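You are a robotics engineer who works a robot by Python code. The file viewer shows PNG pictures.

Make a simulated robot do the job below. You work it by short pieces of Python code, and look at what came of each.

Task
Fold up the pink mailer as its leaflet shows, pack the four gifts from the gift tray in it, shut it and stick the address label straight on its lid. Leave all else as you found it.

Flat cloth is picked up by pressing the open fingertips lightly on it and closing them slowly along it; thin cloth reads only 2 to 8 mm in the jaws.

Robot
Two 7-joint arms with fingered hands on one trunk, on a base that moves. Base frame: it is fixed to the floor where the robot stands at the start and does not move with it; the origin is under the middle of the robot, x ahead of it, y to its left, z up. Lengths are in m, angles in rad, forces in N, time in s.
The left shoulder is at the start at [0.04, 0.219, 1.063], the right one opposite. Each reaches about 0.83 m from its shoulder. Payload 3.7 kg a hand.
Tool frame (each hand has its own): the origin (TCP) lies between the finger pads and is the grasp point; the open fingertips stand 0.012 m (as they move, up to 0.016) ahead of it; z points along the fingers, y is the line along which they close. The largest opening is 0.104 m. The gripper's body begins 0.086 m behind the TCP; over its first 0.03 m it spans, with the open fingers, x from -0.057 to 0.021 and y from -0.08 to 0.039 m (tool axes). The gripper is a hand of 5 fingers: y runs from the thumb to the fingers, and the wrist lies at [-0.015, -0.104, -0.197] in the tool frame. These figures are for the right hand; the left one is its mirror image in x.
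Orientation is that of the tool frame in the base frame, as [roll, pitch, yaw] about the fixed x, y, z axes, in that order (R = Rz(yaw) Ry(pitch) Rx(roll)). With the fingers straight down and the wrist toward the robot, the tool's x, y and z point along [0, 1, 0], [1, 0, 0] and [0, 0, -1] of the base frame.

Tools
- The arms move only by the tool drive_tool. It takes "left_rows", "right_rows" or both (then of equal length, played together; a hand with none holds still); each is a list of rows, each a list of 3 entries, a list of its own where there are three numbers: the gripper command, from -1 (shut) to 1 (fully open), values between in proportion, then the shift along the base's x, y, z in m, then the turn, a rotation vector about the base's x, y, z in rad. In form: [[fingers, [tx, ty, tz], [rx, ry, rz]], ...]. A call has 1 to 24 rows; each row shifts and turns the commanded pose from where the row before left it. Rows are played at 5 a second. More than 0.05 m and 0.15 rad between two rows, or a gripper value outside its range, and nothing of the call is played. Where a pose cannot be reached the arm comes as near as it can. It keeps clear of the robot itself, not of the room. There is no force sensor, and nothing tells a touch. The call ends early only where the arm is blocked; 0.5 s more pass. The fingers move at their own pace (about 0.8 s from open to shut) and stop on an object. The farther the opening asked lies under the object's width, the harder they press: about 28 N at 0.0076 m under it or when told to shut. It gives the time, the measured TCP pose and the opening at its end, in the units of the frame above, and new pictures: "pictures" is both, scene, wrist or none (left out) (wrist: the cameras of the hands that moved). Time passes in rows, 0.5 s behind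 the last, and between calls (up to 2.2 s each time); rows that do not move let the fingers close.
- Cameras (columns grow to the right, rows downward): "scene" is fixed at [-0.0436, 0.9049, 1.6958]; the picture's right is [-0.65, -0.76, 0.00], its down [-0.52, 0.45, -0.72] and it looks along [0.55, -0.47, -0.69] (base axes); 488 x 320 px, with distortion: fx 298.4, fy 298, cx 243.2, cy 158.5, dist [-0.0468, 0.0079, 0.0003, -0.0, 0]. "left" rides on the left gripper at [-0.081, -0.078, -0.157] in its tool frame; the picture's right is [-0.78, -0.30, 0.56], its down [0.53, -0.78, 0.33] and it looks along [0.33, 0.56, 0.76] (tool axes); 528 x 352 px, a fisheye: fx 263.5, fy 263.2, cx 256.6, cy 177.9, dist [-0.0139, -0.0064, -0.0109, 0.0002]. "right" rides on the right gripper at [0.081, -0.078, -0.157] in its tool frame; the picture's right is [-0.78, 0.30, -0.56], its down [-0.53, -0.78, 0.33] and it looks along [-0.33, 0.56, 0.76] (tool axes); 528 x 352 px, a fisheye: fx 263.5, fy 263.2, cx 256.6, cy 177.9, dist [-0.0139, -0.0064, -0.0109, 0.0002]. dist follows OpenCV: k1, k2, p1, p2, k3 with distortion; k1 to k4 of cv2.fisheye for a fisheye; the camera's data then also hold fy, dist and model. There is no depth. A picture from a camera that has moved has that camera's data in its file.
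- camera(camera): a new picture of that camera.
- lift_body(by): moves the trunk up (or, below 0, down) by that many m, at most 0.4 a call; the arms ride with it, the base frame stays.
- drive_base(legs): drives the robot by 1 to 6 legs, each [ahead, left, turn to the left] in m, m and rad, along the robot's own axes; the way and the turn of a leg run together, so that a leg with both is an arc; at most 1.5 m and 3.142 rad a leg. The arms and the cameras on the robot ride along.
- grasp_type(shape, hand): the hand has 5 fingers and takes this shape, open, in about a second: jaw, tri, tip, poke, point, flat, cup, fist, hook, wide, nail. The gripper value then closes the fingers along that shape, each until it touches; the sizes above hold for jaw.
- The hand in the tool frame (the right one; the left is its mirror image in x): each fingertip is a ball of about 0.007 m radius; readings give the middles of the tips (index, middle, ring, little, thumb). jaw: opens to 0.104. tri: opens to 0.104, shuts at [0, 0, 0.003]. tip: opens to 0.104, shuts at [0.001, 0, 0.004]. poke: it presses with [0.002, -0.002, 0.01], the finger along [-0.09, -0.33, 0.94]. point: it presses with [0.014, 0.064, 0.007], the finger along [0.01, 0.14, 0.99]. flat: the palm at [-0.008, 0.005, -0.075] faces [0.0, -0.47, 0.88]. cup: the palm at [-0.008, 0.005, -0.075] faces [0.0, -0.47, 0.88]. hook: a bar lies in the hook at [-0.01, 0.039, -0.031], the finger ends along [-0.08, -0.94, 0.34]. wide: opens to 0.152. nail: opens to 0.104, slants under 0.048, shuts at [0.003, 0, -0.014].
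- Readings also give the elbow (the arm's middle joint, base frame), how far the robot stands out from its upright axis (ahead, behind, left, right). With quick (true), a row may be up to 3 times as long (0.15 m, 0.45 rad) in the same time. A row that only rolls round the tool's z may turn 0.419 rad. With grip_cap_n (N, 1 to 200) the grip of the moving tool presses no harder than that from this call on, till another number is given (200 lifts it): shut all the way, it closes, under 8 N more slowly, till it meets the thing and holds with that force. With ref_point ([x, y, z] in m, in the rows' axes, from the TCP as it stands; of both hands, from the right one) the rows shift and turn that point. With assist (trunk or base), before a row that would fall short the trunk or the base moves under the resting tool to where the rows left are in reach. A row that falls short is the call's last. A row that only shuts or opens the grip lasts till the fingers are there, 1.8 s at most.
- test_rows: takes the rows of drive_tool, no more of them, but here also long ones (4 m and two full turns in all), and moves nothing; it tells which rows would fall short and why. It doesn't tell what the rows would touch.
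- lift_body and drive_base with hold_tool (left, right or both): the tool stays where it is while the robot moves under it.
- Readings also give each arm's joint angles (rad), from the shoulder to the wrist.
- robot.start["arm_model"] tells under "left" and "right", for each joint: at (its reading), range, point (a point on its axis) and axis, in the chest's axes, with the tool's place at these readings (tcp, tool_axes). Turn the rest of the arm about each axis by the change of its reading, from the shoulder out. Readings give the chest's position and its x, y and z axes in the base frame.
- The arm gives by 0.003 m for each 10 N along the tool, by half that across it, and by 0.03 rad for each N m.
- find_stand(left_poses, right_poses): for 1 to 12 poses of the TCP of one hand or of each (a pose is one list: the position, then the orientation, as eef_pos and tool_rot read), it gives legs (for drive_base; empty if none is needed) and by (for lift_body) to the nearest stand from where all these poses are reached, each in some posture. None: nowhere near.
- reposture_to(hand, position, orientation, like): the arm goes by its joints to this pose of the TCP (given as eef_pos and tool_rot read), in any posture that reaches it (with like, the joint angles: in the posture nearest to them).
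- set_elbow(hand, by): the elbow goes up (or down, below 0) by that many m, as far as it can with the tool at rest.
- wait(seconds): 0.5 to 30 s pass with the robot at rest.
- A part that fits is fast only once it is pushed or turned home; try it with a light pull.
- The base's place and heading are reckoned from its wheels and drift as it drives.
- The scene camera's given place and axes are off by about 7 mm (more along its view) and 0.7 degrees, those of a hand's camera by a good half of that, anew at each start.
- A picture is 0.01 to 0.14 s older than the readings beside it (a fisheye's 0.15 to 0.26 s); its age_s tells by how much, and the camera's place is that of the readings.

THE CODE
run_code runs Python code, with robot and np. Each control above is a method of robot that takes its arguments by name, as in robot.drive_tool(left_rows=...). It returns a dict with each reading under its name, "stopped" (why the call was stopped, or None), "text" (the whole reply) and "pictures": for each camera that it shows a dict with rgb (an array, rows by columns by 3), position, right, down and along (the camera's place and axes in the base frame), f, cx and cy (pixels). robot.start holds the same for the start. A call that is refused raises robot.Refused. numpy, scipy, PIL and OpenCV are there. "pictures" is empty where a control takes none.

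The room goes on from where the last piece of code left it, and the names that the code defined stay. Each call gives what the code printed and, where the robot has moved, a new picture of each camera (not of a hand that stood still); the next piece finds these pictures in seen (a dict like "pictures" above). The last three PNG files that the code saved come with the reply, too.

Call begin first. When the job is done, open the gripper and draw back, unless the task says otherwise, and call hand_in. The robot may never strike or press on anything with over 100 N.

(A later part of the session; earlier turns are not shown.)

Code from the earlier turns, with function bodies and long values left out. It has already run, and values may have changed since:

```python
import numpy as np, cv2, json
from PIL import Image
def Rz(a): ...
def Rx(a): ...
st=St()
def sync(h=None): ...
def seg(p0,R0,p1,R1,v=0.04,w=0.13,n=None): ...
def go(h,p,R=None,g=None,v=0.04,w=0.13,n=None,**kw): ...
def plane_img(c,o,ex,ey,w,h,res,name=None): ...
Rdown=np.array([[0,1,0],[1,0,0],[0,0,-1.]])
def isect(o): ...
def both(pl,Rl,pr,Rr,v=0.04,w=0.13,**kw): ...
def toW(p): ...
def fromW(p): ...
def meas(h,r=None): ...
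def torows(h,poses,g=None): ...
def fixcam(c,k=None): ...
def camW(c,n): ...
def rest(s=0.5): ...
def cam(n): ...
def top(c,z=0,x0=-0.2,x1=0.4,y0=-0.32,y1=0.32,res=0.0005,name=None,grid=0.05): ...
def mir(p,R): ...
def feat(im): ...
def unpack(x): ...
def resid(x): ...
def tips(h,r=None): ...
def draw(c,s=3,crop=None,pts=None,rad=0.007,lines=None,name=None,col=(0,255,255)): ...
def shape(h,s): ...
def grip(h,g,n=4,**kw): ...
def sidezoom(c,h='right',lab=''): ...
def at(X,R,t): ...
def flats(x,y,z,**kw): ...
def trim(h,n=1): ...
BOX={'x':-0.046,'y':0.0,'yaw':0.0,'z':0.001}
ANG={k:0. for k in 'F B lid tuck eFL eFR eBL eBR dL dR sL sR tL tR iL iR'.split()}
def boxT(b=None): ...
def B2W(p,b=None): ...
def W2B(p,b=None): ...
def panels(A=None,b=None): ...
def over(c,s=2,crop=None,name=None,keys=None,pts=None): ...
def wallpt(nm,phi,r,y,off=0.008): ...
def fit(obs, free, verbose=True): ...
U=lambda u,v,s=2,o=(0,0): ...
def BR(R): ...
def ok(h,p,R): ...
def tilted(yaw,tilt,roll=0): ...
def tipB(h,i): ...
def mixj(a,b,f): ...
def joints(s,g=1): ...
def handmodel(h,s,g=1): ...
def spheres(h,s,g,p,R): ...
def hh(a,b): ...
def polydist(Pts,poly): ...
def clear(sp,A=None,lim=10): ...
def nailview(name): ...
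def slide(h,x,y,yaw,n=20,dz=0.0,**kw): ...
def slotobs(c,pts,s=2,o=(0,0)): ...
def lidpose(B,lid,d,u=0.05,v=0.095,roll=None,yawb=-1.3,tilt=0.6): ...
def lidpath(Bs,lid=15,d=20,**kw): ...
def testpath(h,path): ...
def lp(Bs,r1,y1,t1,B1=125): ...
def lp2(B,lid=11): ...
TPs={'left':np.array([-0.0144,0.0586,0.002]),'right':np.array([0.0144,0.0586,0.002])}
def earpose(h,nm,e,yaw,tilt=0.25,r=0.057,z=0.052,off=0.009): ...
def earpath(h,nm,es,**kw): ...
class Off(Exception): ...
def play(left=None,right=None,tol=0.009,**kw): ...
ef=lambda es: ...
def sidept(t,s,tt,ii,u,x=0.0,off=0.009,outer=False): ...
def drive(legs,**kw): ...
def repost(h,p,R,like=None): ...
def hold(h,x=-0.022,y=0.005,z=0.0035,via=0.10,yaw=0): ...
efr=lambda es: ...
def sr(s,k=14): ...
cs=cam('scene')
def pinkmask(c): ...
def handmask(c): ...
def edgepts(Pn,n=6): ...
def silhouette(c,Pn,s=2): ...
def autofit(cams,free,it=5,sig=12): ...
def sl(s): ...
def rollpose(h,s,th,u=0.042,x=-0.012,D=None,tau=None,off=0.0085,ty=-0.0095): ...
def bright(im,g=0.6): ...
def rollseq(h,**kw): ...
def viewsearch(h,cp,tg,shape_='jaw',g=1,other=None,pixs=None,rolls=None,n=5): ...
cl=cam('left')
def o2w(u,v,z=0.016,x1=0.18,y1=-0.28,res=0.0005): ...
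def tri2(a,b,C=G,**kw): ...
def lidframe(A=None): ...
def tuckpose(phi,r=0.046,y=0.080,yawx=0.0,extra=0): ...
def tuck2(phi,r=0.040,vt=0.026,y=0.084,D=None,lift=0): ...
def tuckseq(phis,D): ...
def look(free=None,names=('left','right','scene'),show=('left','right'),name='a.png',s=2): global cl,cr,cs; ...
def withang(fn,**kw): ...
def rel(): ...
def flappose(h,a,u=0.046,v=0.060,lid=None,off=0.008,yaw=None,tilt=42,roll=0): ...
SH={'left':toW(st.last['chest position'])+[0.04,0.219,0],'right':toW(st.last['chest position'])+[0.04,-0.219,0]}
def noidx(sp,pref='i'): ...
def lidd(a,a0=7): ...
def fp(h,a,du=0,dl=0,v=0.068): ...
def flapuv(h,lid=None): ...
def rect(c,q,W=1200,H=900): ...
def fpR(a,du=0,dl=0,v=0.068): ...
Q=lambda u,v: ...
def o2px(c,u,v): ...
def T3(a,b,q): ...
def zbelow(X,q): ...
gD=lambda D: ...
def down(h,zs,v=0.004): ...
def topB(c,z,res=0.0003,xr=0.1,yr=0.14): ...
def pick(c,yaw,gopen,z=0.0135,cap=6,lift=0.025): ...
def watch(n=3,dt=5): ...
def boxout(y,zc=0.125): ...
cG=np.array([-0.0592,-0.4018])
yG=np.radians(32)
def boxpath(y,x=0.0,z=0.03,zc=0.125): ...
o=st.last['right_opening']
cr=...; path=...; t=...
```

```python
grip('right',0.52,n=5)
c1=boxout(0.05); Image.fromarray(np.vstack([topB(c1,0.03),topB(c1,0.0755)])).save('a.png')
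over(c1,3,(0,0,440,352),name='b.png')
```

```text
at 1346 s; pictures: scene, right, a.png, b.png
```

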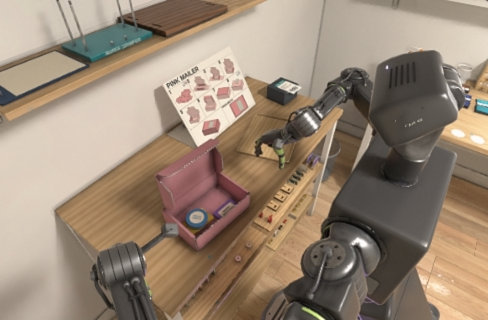

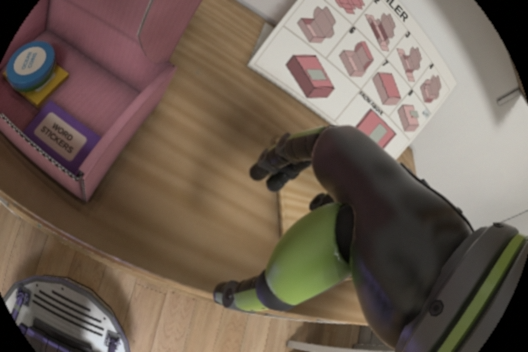

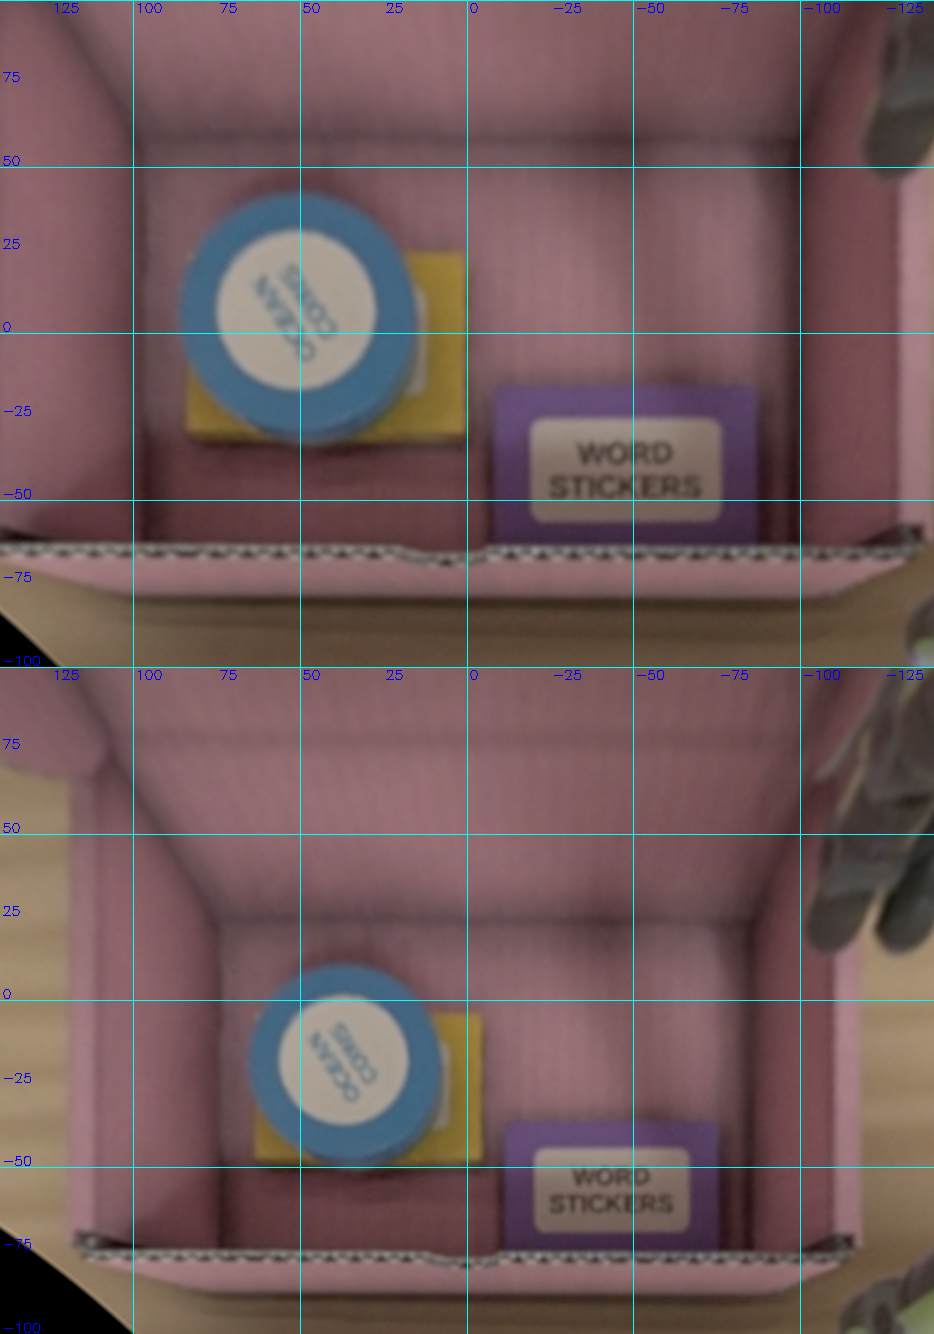

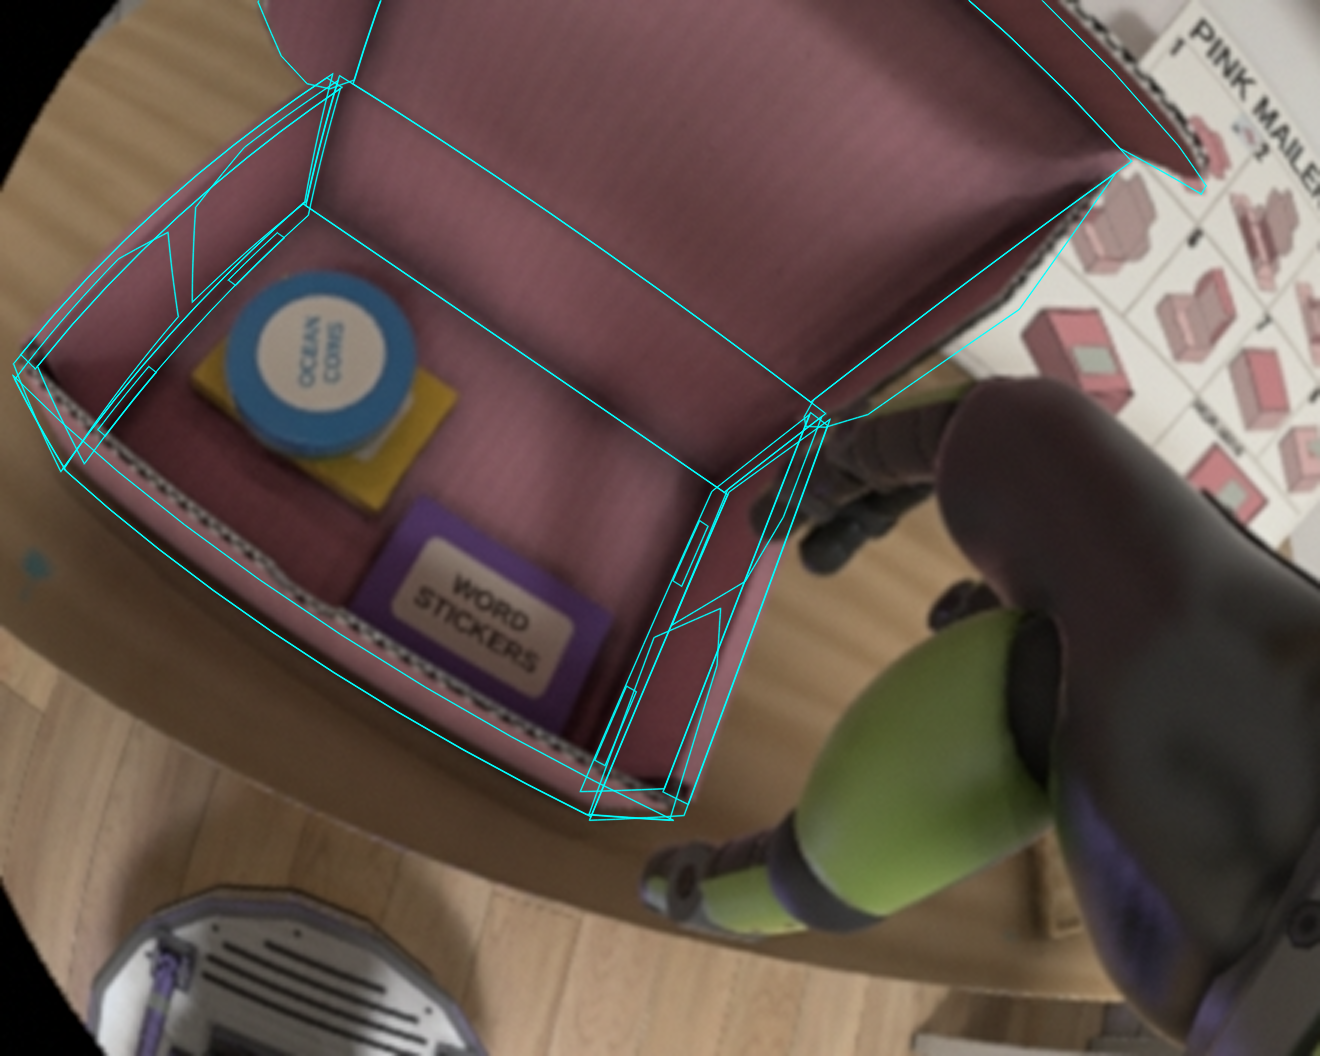

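```python
BOX.update(x=-0.033,y=-0.0095); ANG.update(F=89.3,B=89,lid=-0.5,dL=92,dR=102,tuck=68)
def backstop(y=0.055,z=0.045,gap=0.0,tilt=60,yaw=-10,roll=0):
    zt=np.array([0,-1.,0.]); yt=np.array([0,0,1.]); R=np.array([np.cross(yt,zt),yt,zt]).T
    R=Rz(BOX['yaw'])@Rz(np.radians(yaw))@Rx(np.radians(tilt))@R@Rz(np.radians(roll))
    return at(B2W([0.0785+0.0075+gap,y,z]),R,TPs['left']),R
def ride(beta,phi,y=0.055,r=0.047,vf=0.030,offF=0.008,offT=0.008,D=None,anchor='T'):
    # right hand: thumb on the tuck's outer face, index/middle on the lid's top
    o,d,n,a=lidframe(dict(ANG,lid=180-beta-ANG['B'])); C=o+d*0.15; b=a+np.radians(phi)
    dd=np.array([np.cos(b),0,np.sin(b)]); nn=np.array([-np.sin(b),0,np.cos(b)])
    T=C+dd*r-nn*offT+[0,y,0]; F=C-d*vf-n*offF+[0,y,0]
    v=F-T; Dn=np.linalg.norm(v); D=D or Dn; yt=v/Dn; xt=np.array([0,1.,0]); R=Rz(BOX['yaw'])@np.array([xt,yt,np.cross(xt,yt)]).T
    p=at(B2W(T),R,[0,-D/2-0.001,0.003]) if anchor=='T' else at(B2W(F),R,[0,D/2-0.001,0.004])
    return p,R,gD(D)
old=dict(BOX); BOX.update(x=-0.005,y=-0.01,yaw=np.radians(28))
for tl_ in (55,65):
    p,R=backstop(tilt=tl_); spB=spheres('left','point',1,p,R); print(tl_,p,p+R@[0.015,-0.104,-0.197],clear(noidx(spB),lim=15),clear(spB,lim=15),ok('left',p,R))
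for be,ph in [(91,68),(75,73),(60,77),(45,85),(33,100),(28,107),(21,107)]:
    p,R,g=ride(be,ph); sp=spheres('right','jaw',g,p,R); w=p+R@[-0.015,-0.104,-0.197]
    print(be,ph,p,'tilt %.0f D %.1f'%(np.degrees(np.arcsin(R[2,1])),(g+1)*52+15),w,round(np.linalg.norm(w-SH['right']),3),clear(sp,dict(ANG,lid=180-be-ANG['B'],tuck=ph),lim=6),hh(sp,spB)[0],ok('right',p,R))
BOX.update(old)
```

```text
55 [0.0436 0.1301 0.014 ] [-0.0034  0.3233  0.1157] {'B': (3.3, 't3'), 'eBL': (9.8, 't2'), 'sL': (9.6, 't2'), 'iL': (12.7, 't3')} {'B': (0.5, 'i3'), 'eBL': (9.8, 't2'), 'lid': (5.7, 'i1'), 'dL': (10.4, 'i1'), 'sL': (9.6, 't2'), 'iL': (12.7, 't3')} True
65 [0.0421 0.1347 0.023 ] [0.0015 0.3082 0.1576] {'B': (2.9, 't3'), 'eBL': (9.7, 't2'), 'lid': (9.5, 't3'), 'dL': (10.0, 'palm'), 'sL': (9.7, 't2'), 'iL': (12.6, 't2')} {'B': (0.5, 'i3'), 'eBL': (9.7, 't2'), 'lid': (4.2, 'i1'), 'dL': (10.0, 'palm'), 'sL': (9.7, 't2'), 'iL': (12.6, 't2')} True
right right hand would fall short: row 1 (row 1: joint 2 at its end (1 is at the shoulder); short by 0.078 m and 0.227 rad; no clear posture reaches the last pose from here; it does with the base 0.2 m ahead and 0.0 to the left; with assist the robot looks for a place from which the rows are in reach)
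91 68 [0.0288 0.0703 0.2234] tilt -50 D 73.4 [0.1086 0.0957 0.4304] 0.709 {'lid': (-0.4, 'm3'), 'tuck': (0.3, 't3')} 79.9 False
75 73 [-0.0077  0.0509  0.2128] tilt -30 D 72.1 [0.0083 0.0424 0.4354] 0.599 {'lid': (-0.4, 'm3'), 'tuck': (0.2, 't3')} 89.5 True
60 77 [-0.0377  0.0349  0.1931] tilt -13 D 71.0 [-0.0812 -0.0052  0.4083] 0.496 {'lid': (-0.3, 'm3'), 'tuck': (0.2, 't3')} 98.6 True
45 85 [-0.0611  0.0225  0.1638] tilt 7 D 68.5 [-0.1668 -0.0507  0.3464] 0.396 {'lid': (-0.2, 'm3'), 'tuck': (0.2, 't3')} 108.4 True
33 100 [-0.0716  0.0169  0.1344] tilt 29 D 63.1 [-0.229  -0.0838  0.2566] 0.338 {'lid': (-0.0, 'm3'), 'tuck': (0.1, 't3')} 115.0 True
28 107 [-0.0737  0.0158  0.1221] tilt 39 D 60.2 [-0.2469 -0.0933  0.2111] 0.333 {'lid': (0.1, 'm3'), 'tuck': (0.0, 't3')} 116.5 True
21 107 [-0.078   0.0135  0.1063] tilt 46 D 60.2 [-0.2595 -0.1     0.1697] 0.34 {'F': (1.5, 't3'), 'lid': (0.1, 'm3'), 'tuck': (0.0, 't3')} 117.7 True
at 1349 s; pictures: scene
```

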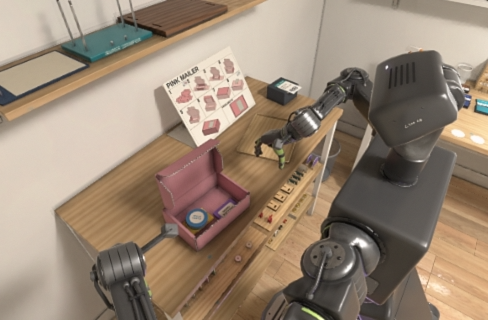

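```python
shape('right','jaw'); sync('right')
R=tilted(0,0.0); p=B2W([-0.0775,0.0,0.045])
go('right',B2W([-0.0775,-0.22,0.125]),R,g=-0.25,v=0.03,quiet=True); go('right',p+[0,0,0.075],R,v=0.025,quiet=True); print(trim('right'))
go('right',p,R,v=0.015,quiet=True); rest(); print(tipB('right',0),tipB('right',4))
grip('right',-1,n=6,grip_cap_n=12)
slide('right',-0.008,-0.010,np.radians(27),n=30); rest()
grip('right',-0.3,n=4); p,R=st.cmd['right']; go('right',p+[0,0,0.08],v=0.02,quiet=True); rest()
look(['x','y','yaw','lid','tuck'],show=('right','left'),name='a.png')
```

```text
[0.6 0.6 0. ]
[-49.4   5.6  42. ] [-104.5    0.3   43.5]
right at [-0.0759 -0.044   0.0465] err [1.1835 1.143  0.5   ] rot err 0.009 open 0.0003
{'x': -2.3, 'y': -26.8, 'yaw': 14.9, 'lid': 2.4, 'tuck': 66.0} n [35, 64, 74] med 0.9
at 1373 s; pictures: scene, right, a.png
```

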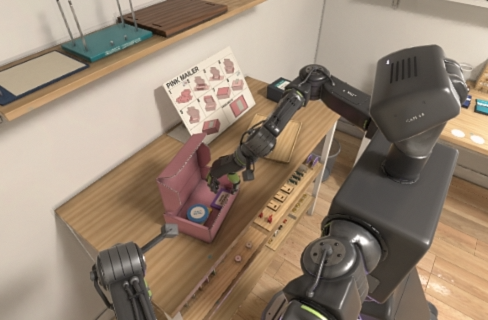

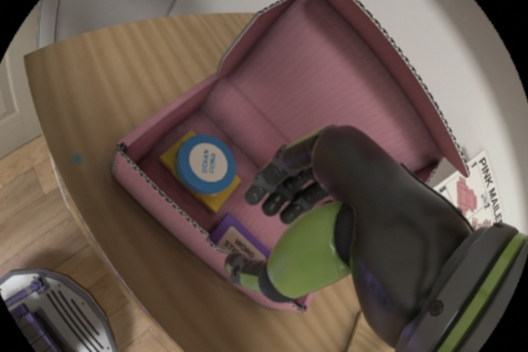

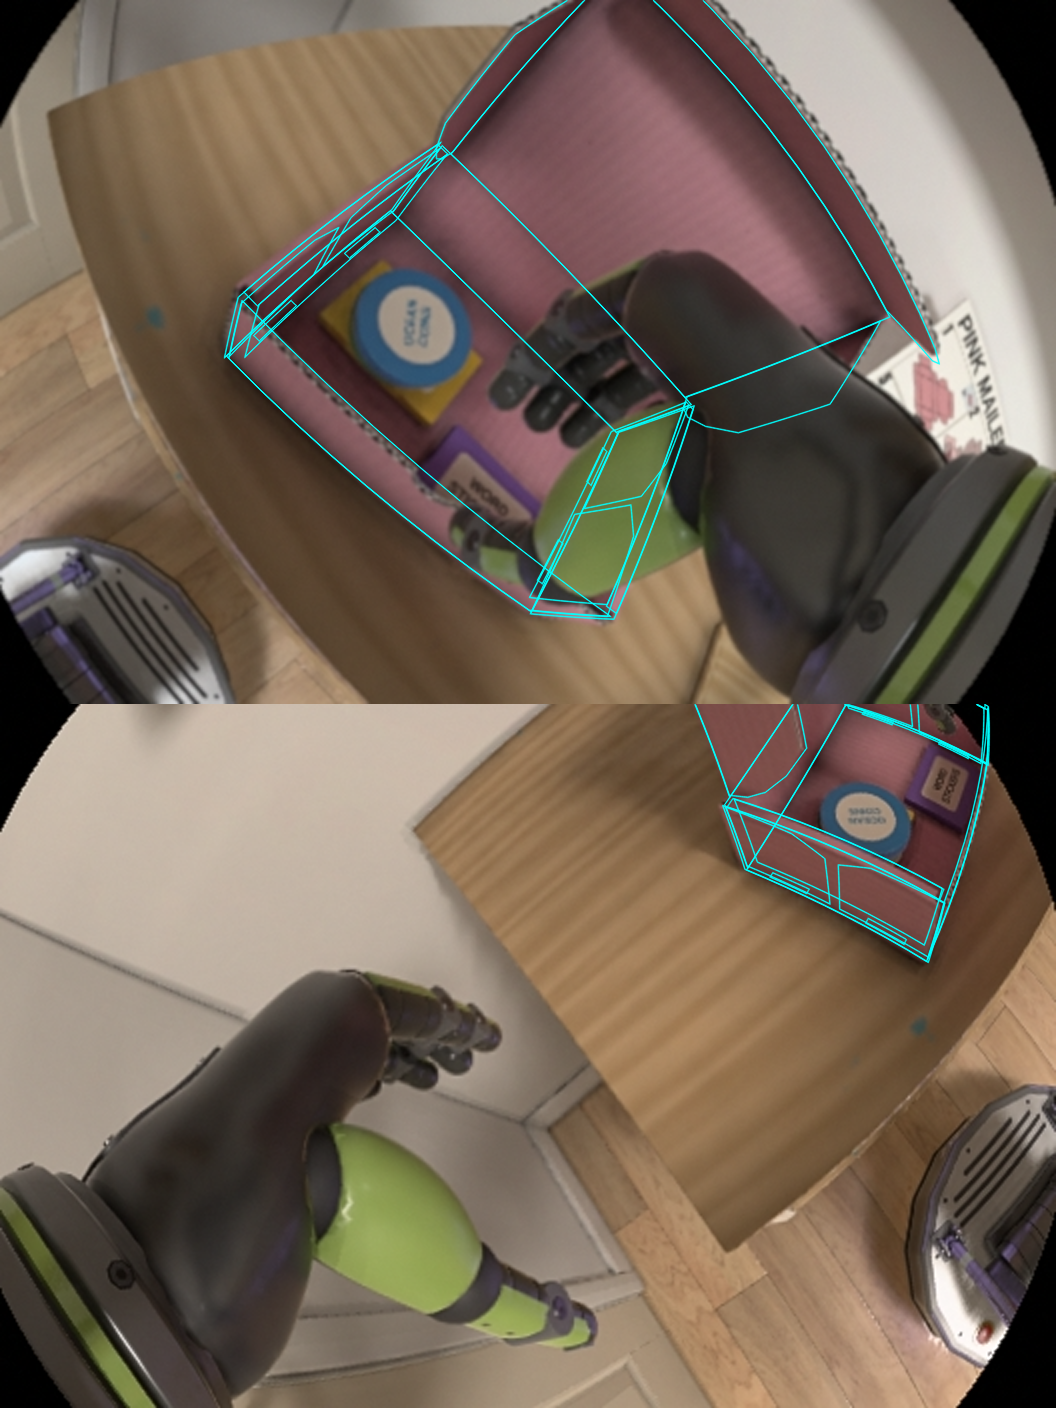

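```python
R=tilted(0,0.0); p=B2W([-0.0785,0.0,0.045])
go('right',p+[0,0,0.075],R,v=0.025,quiet=True); print(trim('right'))
go('right',p,R,v=0.015,quiet=True)
grip('right',-1,n=6,grip_cap_n=24)
slide('right',-0.016,0.002,np.radians(35),n=24); rest()
BOX.update(x=-0.012,y=-0.008,yaw=np.radians(28))
look(['x','y','yaw'],show=None)
grip('right',-0.3,n=4); p,R=st.cmd['right']; go('right',p+[0,0,0.08],v=0.02,quiet=True); rest()
look(['x','y','yaw','lid','tuck'],show=('right','left'),name='a.png')
```

```text
[ 1.   0.  -0.3]
right at [-0.0795 -0.0434  0.0449] err [ 0.7838 -0.3777 -1.1   ] rot err 0.007 open 0.001
{'x': -9.2, 'y': -14.4, 'yaw': 22.3} n [37, 47, 77] med 1.27
{'x': -11.0, 'y': -14.8, 'yaw': 22.3, 'lid': 2.3, 'tuck': 66.4} n [36, 62, 70] med 0.9
at 1395 s; pictures: scene, right, a.png
```

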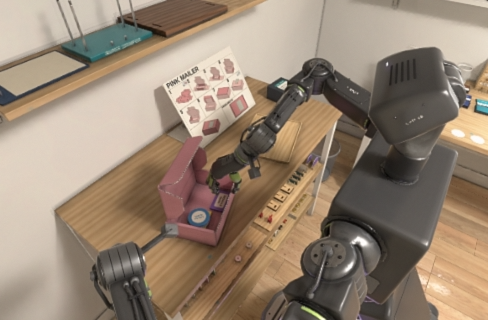

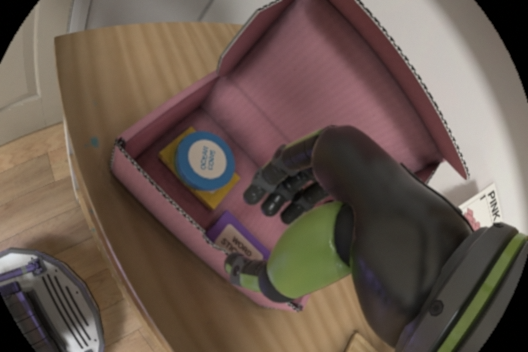

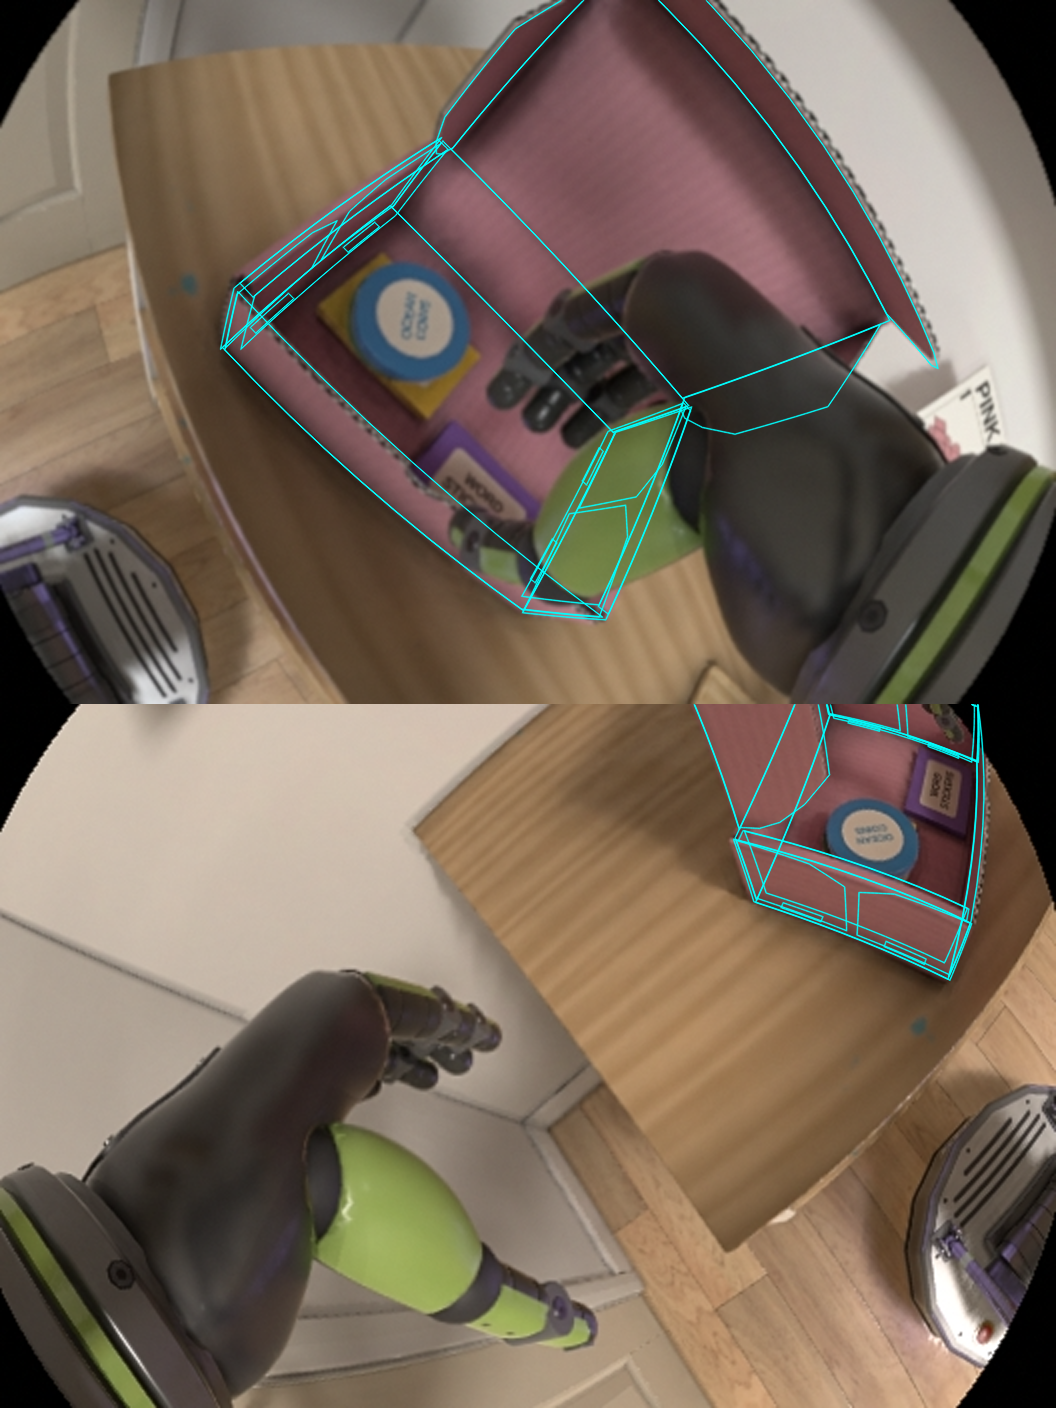

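```python
out=Rz(BOX['yaw'])@np.array([0,1.,0]); outR=-out; fw=Rz(BOX['yaw'])@np.array([-1.,0,0])
ANG.update(F=87,B=88.5,lid=0.5,tuck=67)
p,R=st.cmd['right']; go('right',B2W([-0.10,-0.02,0.15]),tilted(0,0),quiet=True)
shape('left','point'); sync('left')
pb,Rb=backstop(y=0.060,tilt=60,yaw=-10,gap=0.012)
pre=pb+out*0.10+[0,0,0.04]
path=seg(*st.cmd['left'],pre,Rb,0.03,0.12); path2=seg(pre,Rb,pb,Rb,0.015,0.1)
print(testpath('left',path+path2+[backstop(y=0.060,tilt=60,yaw=-10)]))
print([c for c in (clear(spheres('left','point',1,q[0],q[1]),lim=14) for q in path+path2) if c])
print(pb,pb+Rb@[0.015,-0.104,-0.197])
```

```text
every row is in reach
[{'B': (12.6, 'i3'), 'eBL': (12.6, 'i3'), 'sL': (12.4, 'i3')}, {'B': (11.6, 'i3'), 'eBL': (12.5, 'i3'), 'lid': (13.2, 'i3'), 'dL': (14.0, 'i3'), 'sL': (13.0, 'i3')}, {'B': (11.8, 'i3'), 'lid': (13.6, 'i3'), 'dL': (13.9, 'i2')}, {'B': (11.9, 'i3')}, {'B': (12.0, 'i3')}, {'B': (12.1, 'i3')}]
[0.0599 0.1316 0.0184] [0.0342 0.319  0.137 ]
at 1399 s; pictures: scene, right, left
```

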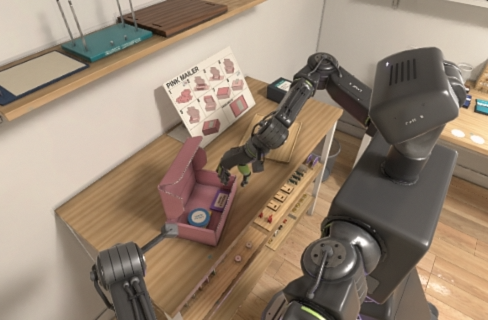

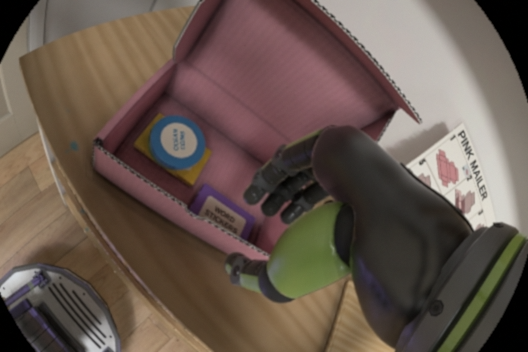

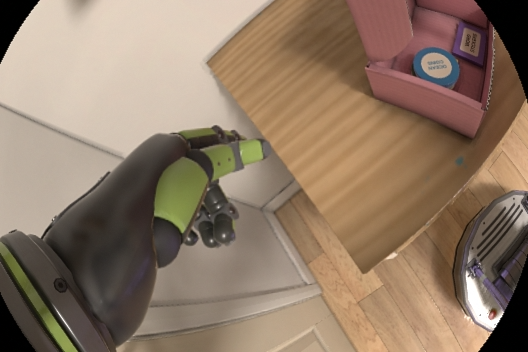

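```python
play(left=path); print(trim('left'),st.last['left_joint angles'],toW(st.last['left_elbow']),np.array(st.last['left_fingertips'])*1000)
look(['x','y','yaw','lid','tuck'],show=None); a=over(cl,2)
play(left=path2); print(trim('left'),tipB('left',0))
cl=cam('left'); Image.fromarray(np.vstack([a,over(cl,2)])).save('a.png')
```

```text
left at [0.0219 0.2225 0.0615] err [ 0.0546 -1.5664  3.0679] rot err 0.005 open 0.0001
[-0.2 -0.4 -0.7] [0.956, 0.935, -1.011, 0.929, 2.452, -1.367, -1.682] [-0.2956  0.3699  0.2369] [[-12.7  62.8   0. ]
 [  9.6  -7.2 -58. ]
 [ 25.  -10.  -63. ]
 [ 37.4 -10.  -66.6]
 [-16.6  31.1 -27. ]]
{'x': -9.3, 'y': -13.7, 'yaw': 23.4, 'lid': 0.8, 'tuck': 71.5} n [98, 68, 128] med 1.17
left at [0.0606 0.1319 0.0191] err [0.7384 0.2939 0.6679] rot err 0.005 open 0.0001
[ 0.1 -0.9 -1.4] [97.7 54.1 47.3]
at 1407 s; pictures: scene, left, a.png
```

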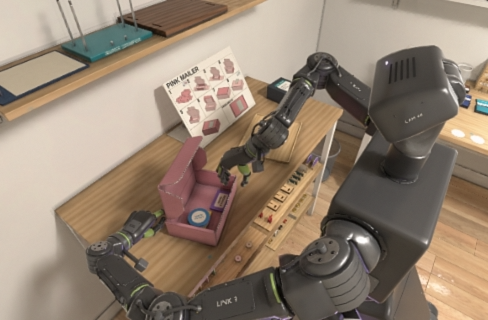

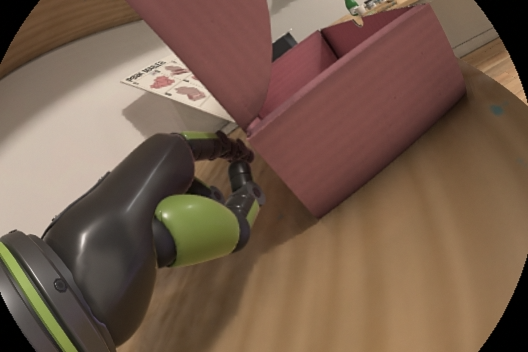

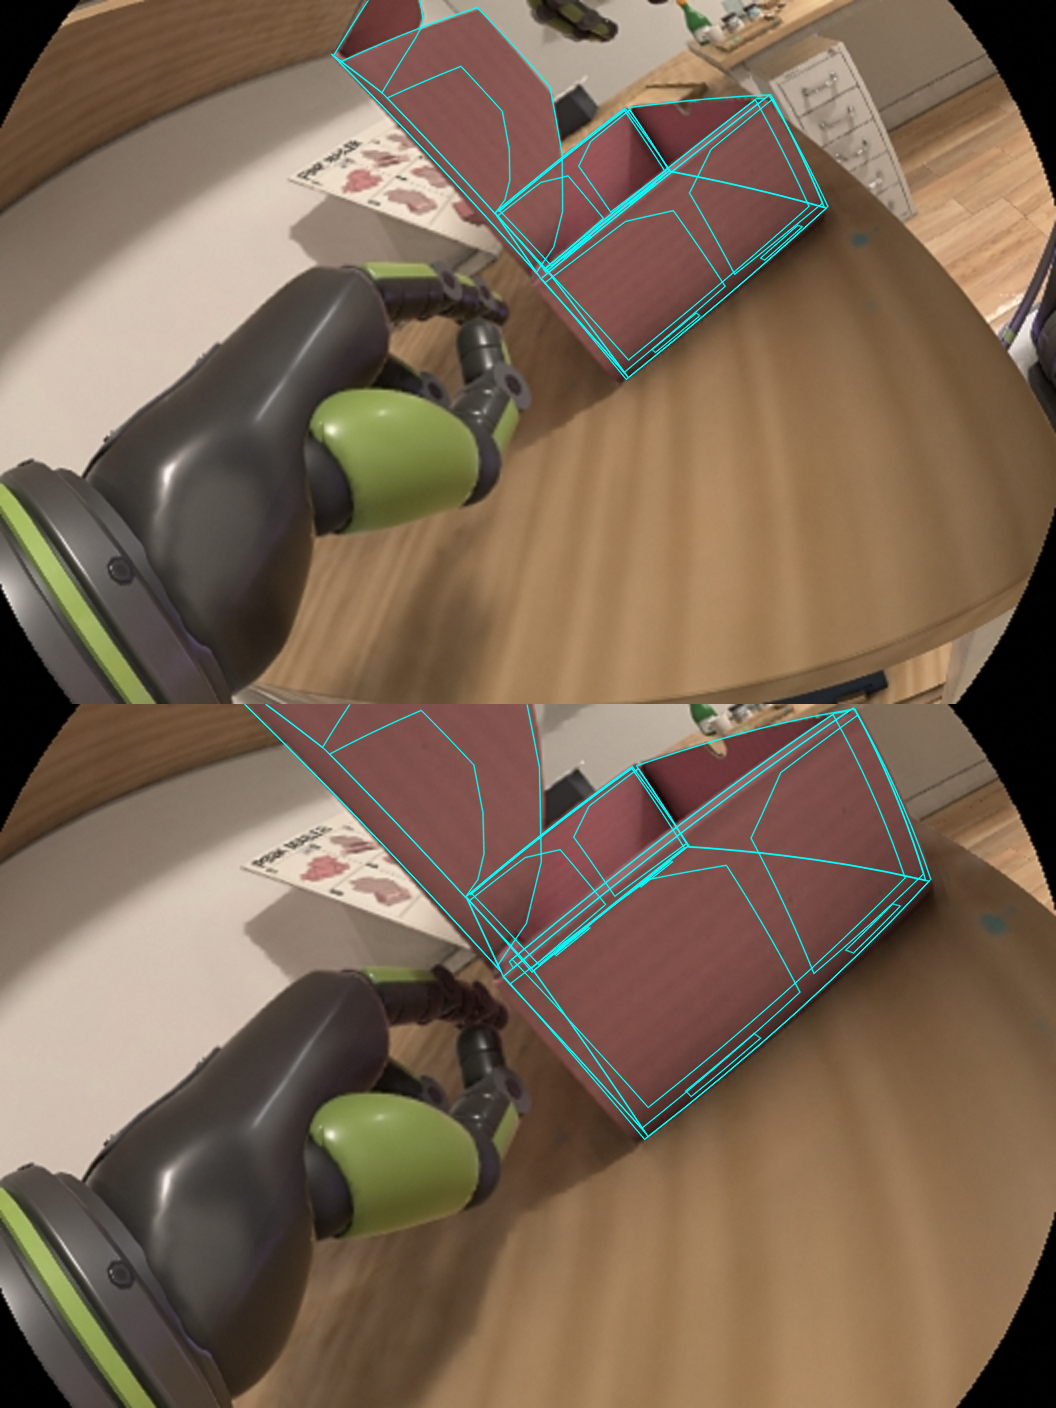

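```python
go('left',*backstop(y=0.060,z=0.058,tilt=60,yaw=-10,gap=0.003),v=0.003,quiet=True); print(trim('left'),tipB('left',0))
spB=spheres('left','point',1,*meas('left'))
PH=lambda be:np.interp(be,[21,28,33,45,60,75,91],[107,107,101,87,79,74,69])
def closep(be,ph=None,D=None,y=0.055,**kw):
    ph=PH(be) if ph is None else ph
    p,R,g=ride(be,ph,y=y,vf=0.040,**kw); Dn=(g+1)*0.052+0.015; T=p+R@[0,-Dn/2-0.001,0.003]
    tl_=np.arcsin(R[2,1]); tmin=np.radians(np.interp(be,[45,91],[0,-14]))
    if tl_<tmin: R=tilted(0,tmin)
    D=D or Dn
    return at(T,R,[0,-D/2-0.001,0.003]),R,gD(D)
for be in [100,91,75,60,45,39,33,28,21]:
    p,R,g=closep(be); sp=spheres('right','jaw',g,p,R); w=p+R@[-0.015,-0.104,-0.197]
    print(be,PH(be),p,'tilt %.0f D %.1f'%(np.degrees(np.arcsin(R[2,1])),(g+1)*52+15),w,round(np.linalg.norm(w-SH['right']),3),clear(sp,dict(ANG,lid=180-be-ANG['B'],tuck=PH(be)),lim=6),hh(sp,spB)[0],ok('right',p,R))
```

```text
[-0.9 -0.1 -0.7] [89.7 57.3 61.1]
right right hand would fall short: row 1 (row 1: joint 2 at its end (1 is at the shoulder); short by 0.017 m and 0.017 rad; no clear posture reaches the last pose from here; it does with the base 0.1 m ahead and 0.0 to the left; it does with the tool turned by [0.157, -0.209, 0.0] rad about the base axes; with assist the robot looks f
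100 69.0 [0.0696 0.0804 0.2461] tilt -14 D 80.9 [0.0267 0.0455 0.4625] 0.62 {'tuck': (0.8, 't3')} 108.6 False
91 69.0 [0.044  0.0693 0.2424] tilt -14 D 80.9 [0.0011 0.0344 0.4587] 0.592 {'tuck': (0.7, 't3')} 105.2 True
75 74.0 [-0.0001  0.0503  0.2247] tilt -9 D 79.2 [-0.0597  0.0081  0.4357] 0.525 {'tuck': (0.5, 't3')} 103.0 True
60 79.0 [-0.0342  0.0355  0.1965] tilt -5 D 77.4 [-0.109  -0.0132  0.4011] 0.468 {'tuck': (0.4, 't3')} 100.9 True
45 87.0 [-0.0581  0.0251  0.1595] tilt 2 D 74.3 [-0.1546 -0.0329  0.3523] 0.417 {'lid': (-0.3, 'm3'), 'tuck': (0.1, 't3')} 100.4 True
39 94.0 [-0.0642  0.0225  0.1456] tilt 12 D 71.2 [-0.1895 -0.048   0.3164] 0.381 {'lid': (-0.2, 'm3'), 'tuck': (0.1, 't3')} 102.7 True
33 101.0 [-0.0684  0.0207  0.1315] tilt 22 D 67.9 [-0.2188 -0.0607  0.275 ] 0.356 {'lid': (-0.2, 'm3'), 'tuck': (-0.0, 't3')} 104.5 True
28 107.0 [-0.0706  0.0197  0.1198] tilt 30 D 64.9 [-0.2387 -0.0693  0.2369] 0.346 {'lid': (-0.1, 'm3'), 'tuck': (-0.1, 't3')} 105.8 True
21 107.0 [-0.0749  0.0179  0.1046] tilt 37 D 64.9 [-0.2547 -0.0762  0.1977] 0.345 {'F': (3.9, 't3'), 'lid': (-0.1, 'm3'), 'tuck': (-0.1, 't3')} 107.6 True
at 1410 s; pictures: scene, left
```

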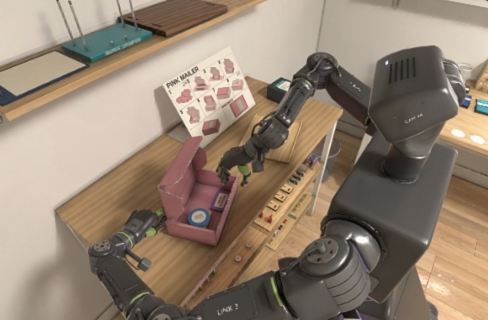

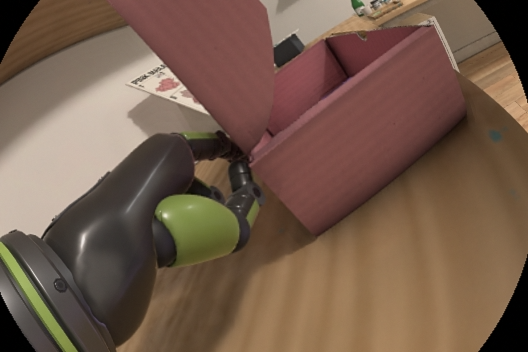

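```python
from scipy.optimize import brentq
DC=0.068
def closep(be,ph=None,y=0.055,r=0.047,offF=0.010,lift=0.0):
    ph=PH(be) if ph is None else ph
    vf=brentq(lambda v:(ride(be,ph,y=y,r=r,vf=v,offF=offF)[2]+1)*0.052+0.015-DC,0.0,0.09)
    p,R,g=ride(be,ph,y=y,r=r,vf=vf,offF=offF); T=p+R@[0,-DC/2-0.001,0.003]
    tl_=np.arcsin(R[2,1]); tmin=np.radians(np.interp(be,[45,91],[0,-14]))
    if tl_<tmin: R=tilted(0,tmin)
    return at(T+[0,0,lift],R,[0,-DC/2-0.001,0.003]),R,gD(DC)
be0=180-ANG['B']-ANG['lid']; print(be0)
p1,R1,g1=closep(be0,ph=69,lift=0.018)
w=[(B2W([-0.10,0.02,0.27]),tilted(0,-0.1)),(p1+fw*0.05+[0,0,0.02],R1),(p1,R1)]
path=[];q=st.cmd['right']
for b in w: path+=seg(*q,*b,0.025,0.1); q=b
print(testpath('right',path)); print([c for c in (clear(spheres('right','jaw',g1,q[0],q[1]),lim=14) for q in path) if c])
grip('right',g1,n=2)
play(right=path); print(trim('right'),tipB('right',4),st.last['right_joint angles'])
look(None,show=('right','scene'))
```

```text
90.69332972271297
every row is in reach
[{'tuck': (12.3, 'm3')}]
right at [0.0381 0.0656 0.2632] err [ 0.6883 -0.8755  1.4296] rot err 0.004 open 0.0513
[ 0.1 -1.3 -1.5] [ 41.   54.2 264.3] [1.841, -0.293, -1.536, 0.688, 1.552, -1.405, 0.579]
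at 1417 s; pictures: scene, right, a.png
```

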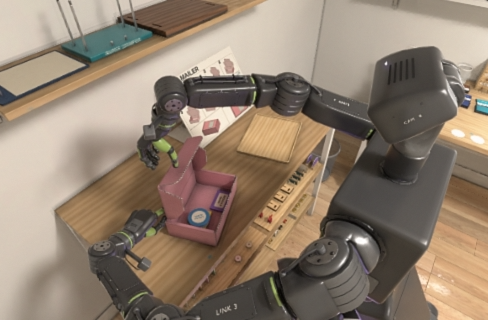

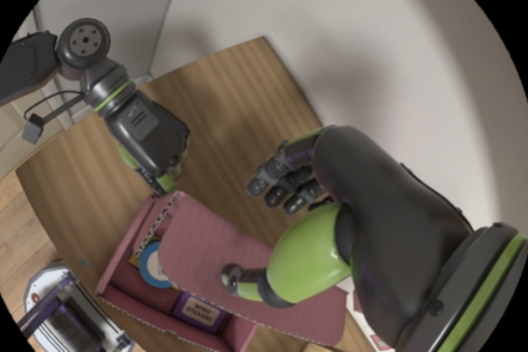

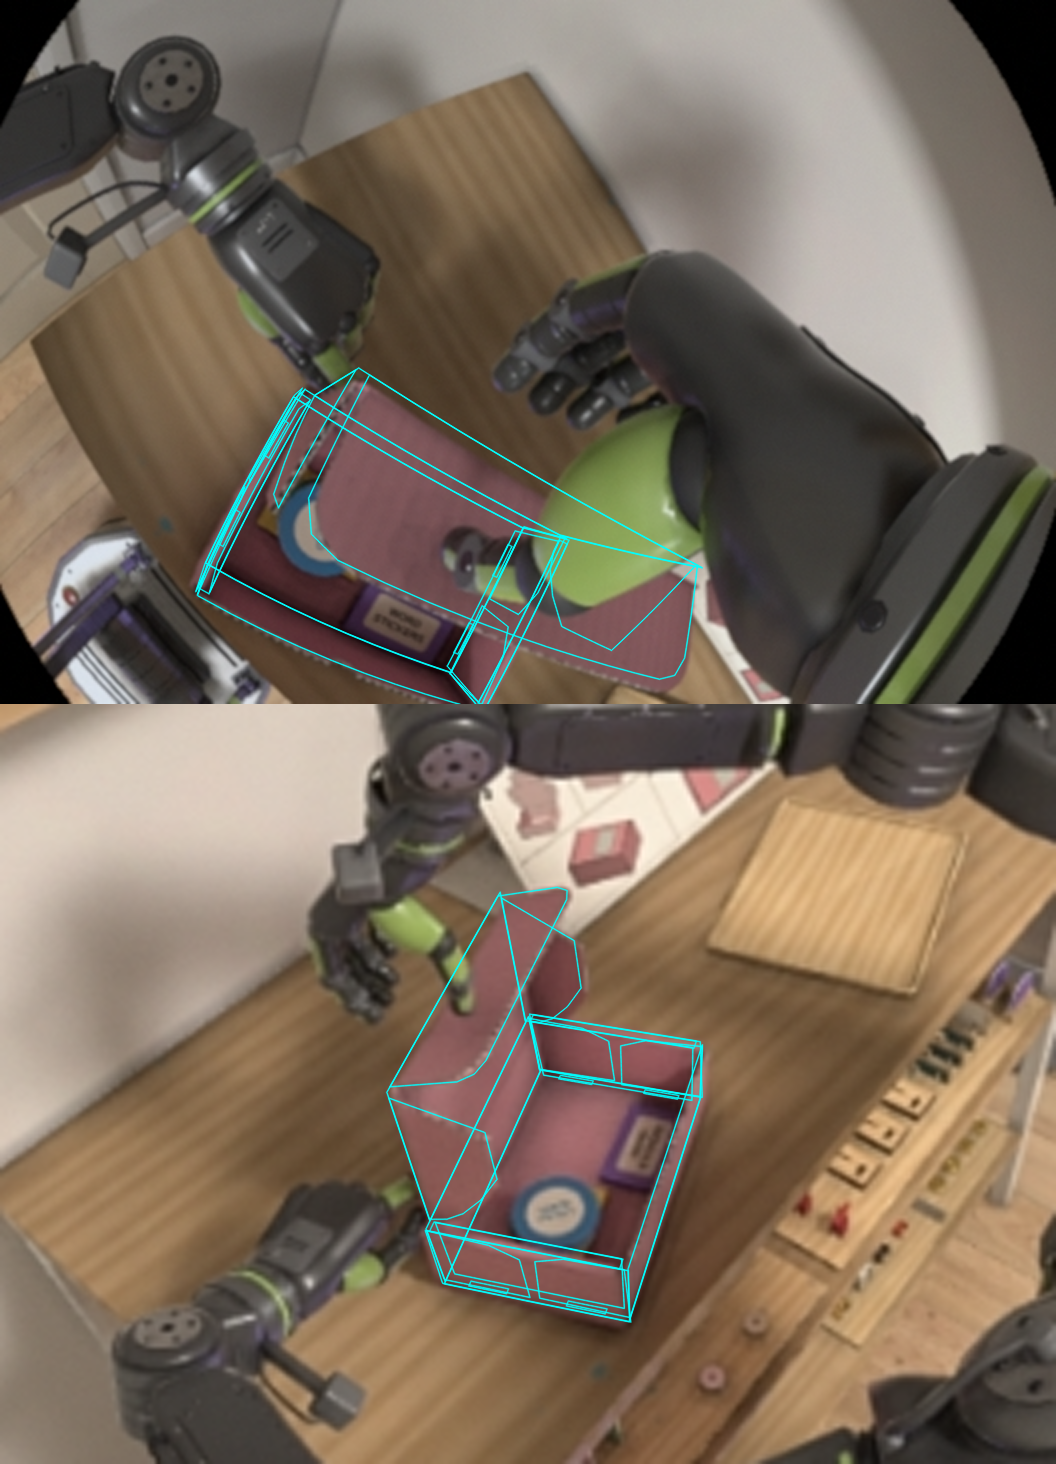

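```python
autofit([cl,cr,cs],['x','y','yaw','lid','tuck']); print(tipB('left',0))
be0=180-ANG['B']-ANG['lid']
go('right',*closep(be0,ph=68,lift=0.006)[:2],v=0.005,quiet=True)
play(right=[closep(b) for b in np.arange(be0,57,-1.5)]); rest()
ANG.update(lid=180-58-ANG['B'],tuck=80)
look(['x','y','yaw','lid','tuck'],show=('right','left')); print(180-ANG['B']-ANG['lid'],tipB('right',4),tipB('left',0))
```

```text
{'x': -9.5, 'y': -12.7, 'yaw': 22.4, 'lid': 2.6, 'tuck': 66.3} n [72, 68, 120] med 1.04
[88.8 58.2 61.1]
right at [-0.0445  0.0334  0.1898] err [-1.9137  0.2943 -0.9545] rot err 0.010 open 0.0536
{'x': -9.9, 'y': -14.2, 'yaw': 21.9, 'lid': 35.0, 'tuck': 79.6} n [60, 56, 64] med 0.92
56.498776423412416 [-51.   57.4 189.3] [89.3 60.  61.7]
at 1423 s; pictures: scene, right, a.png
```

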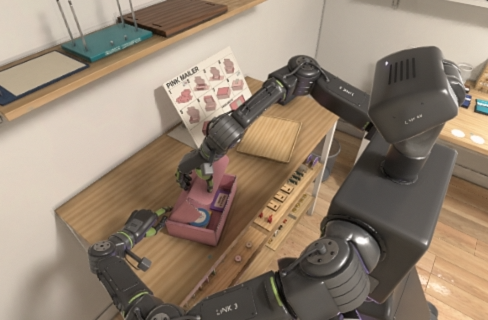

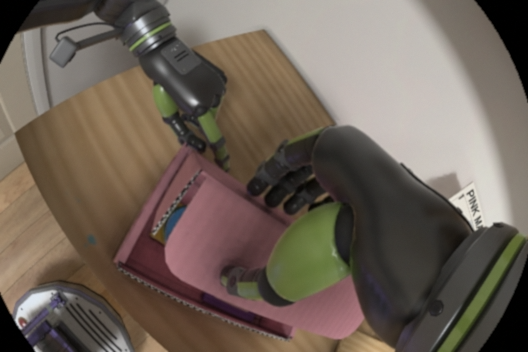

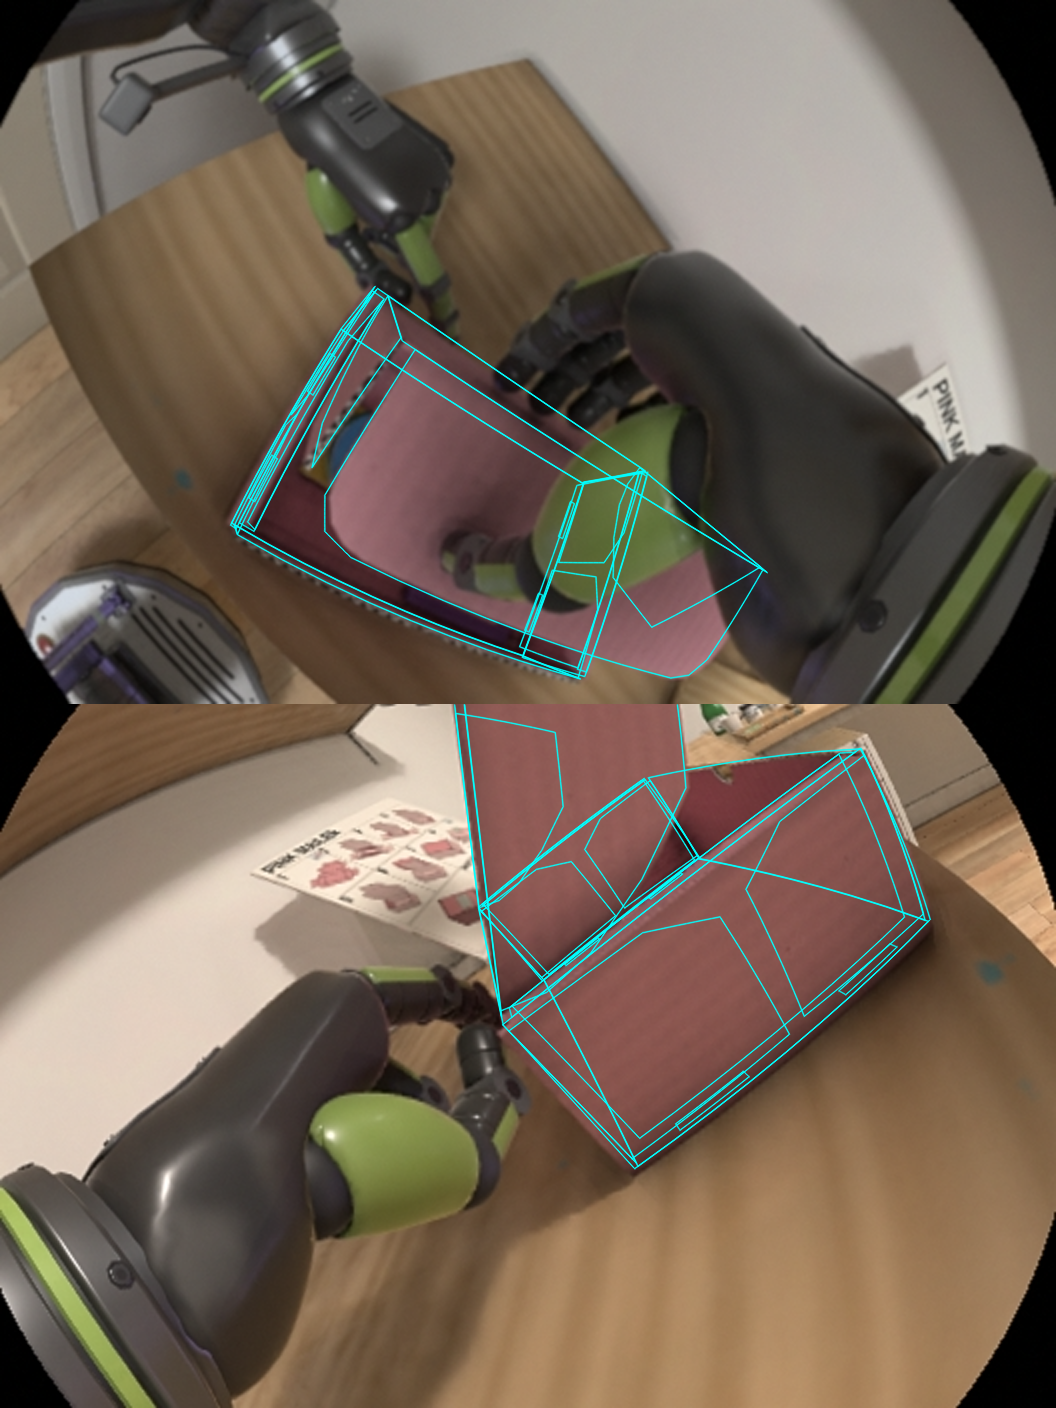

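```python
BOX.update(x=-0.0097,y=-0.013,yaw=np.radians(22.2)); ANG['F']=85
play(right=[closep(b) for b in np.arange(56.5,34.5,-1.0)]); rest()
ANG.update(lid=180-35-ANG['B'],tuck=98)
look(['x','y','yaw','lid','tuck'],show=('right','left')); print(180-ANG['B']-ANG['lid'],tipB('right',4),tipB('left',0),W2B(panels()['tuck'][3]))
```

```text
right at [-0.0713  0.0217  0.1382] err [-3.0489 -0.8213 -1.5004] rot err 0.010 open 0.0522
{'x': -7.2, 'y': -14.4, 'yaw': 21.1, 'lid': 57.5, 'tuck': 91.9} n [49, 36, 56] med 1.06
33.97771173924405 [-77.2  56.2 121.3] [85.1 62.8 61.7] [-0.0827 -0.085   0.098 ]
at 1428 s; pictures: scene, right, left, a.png
```

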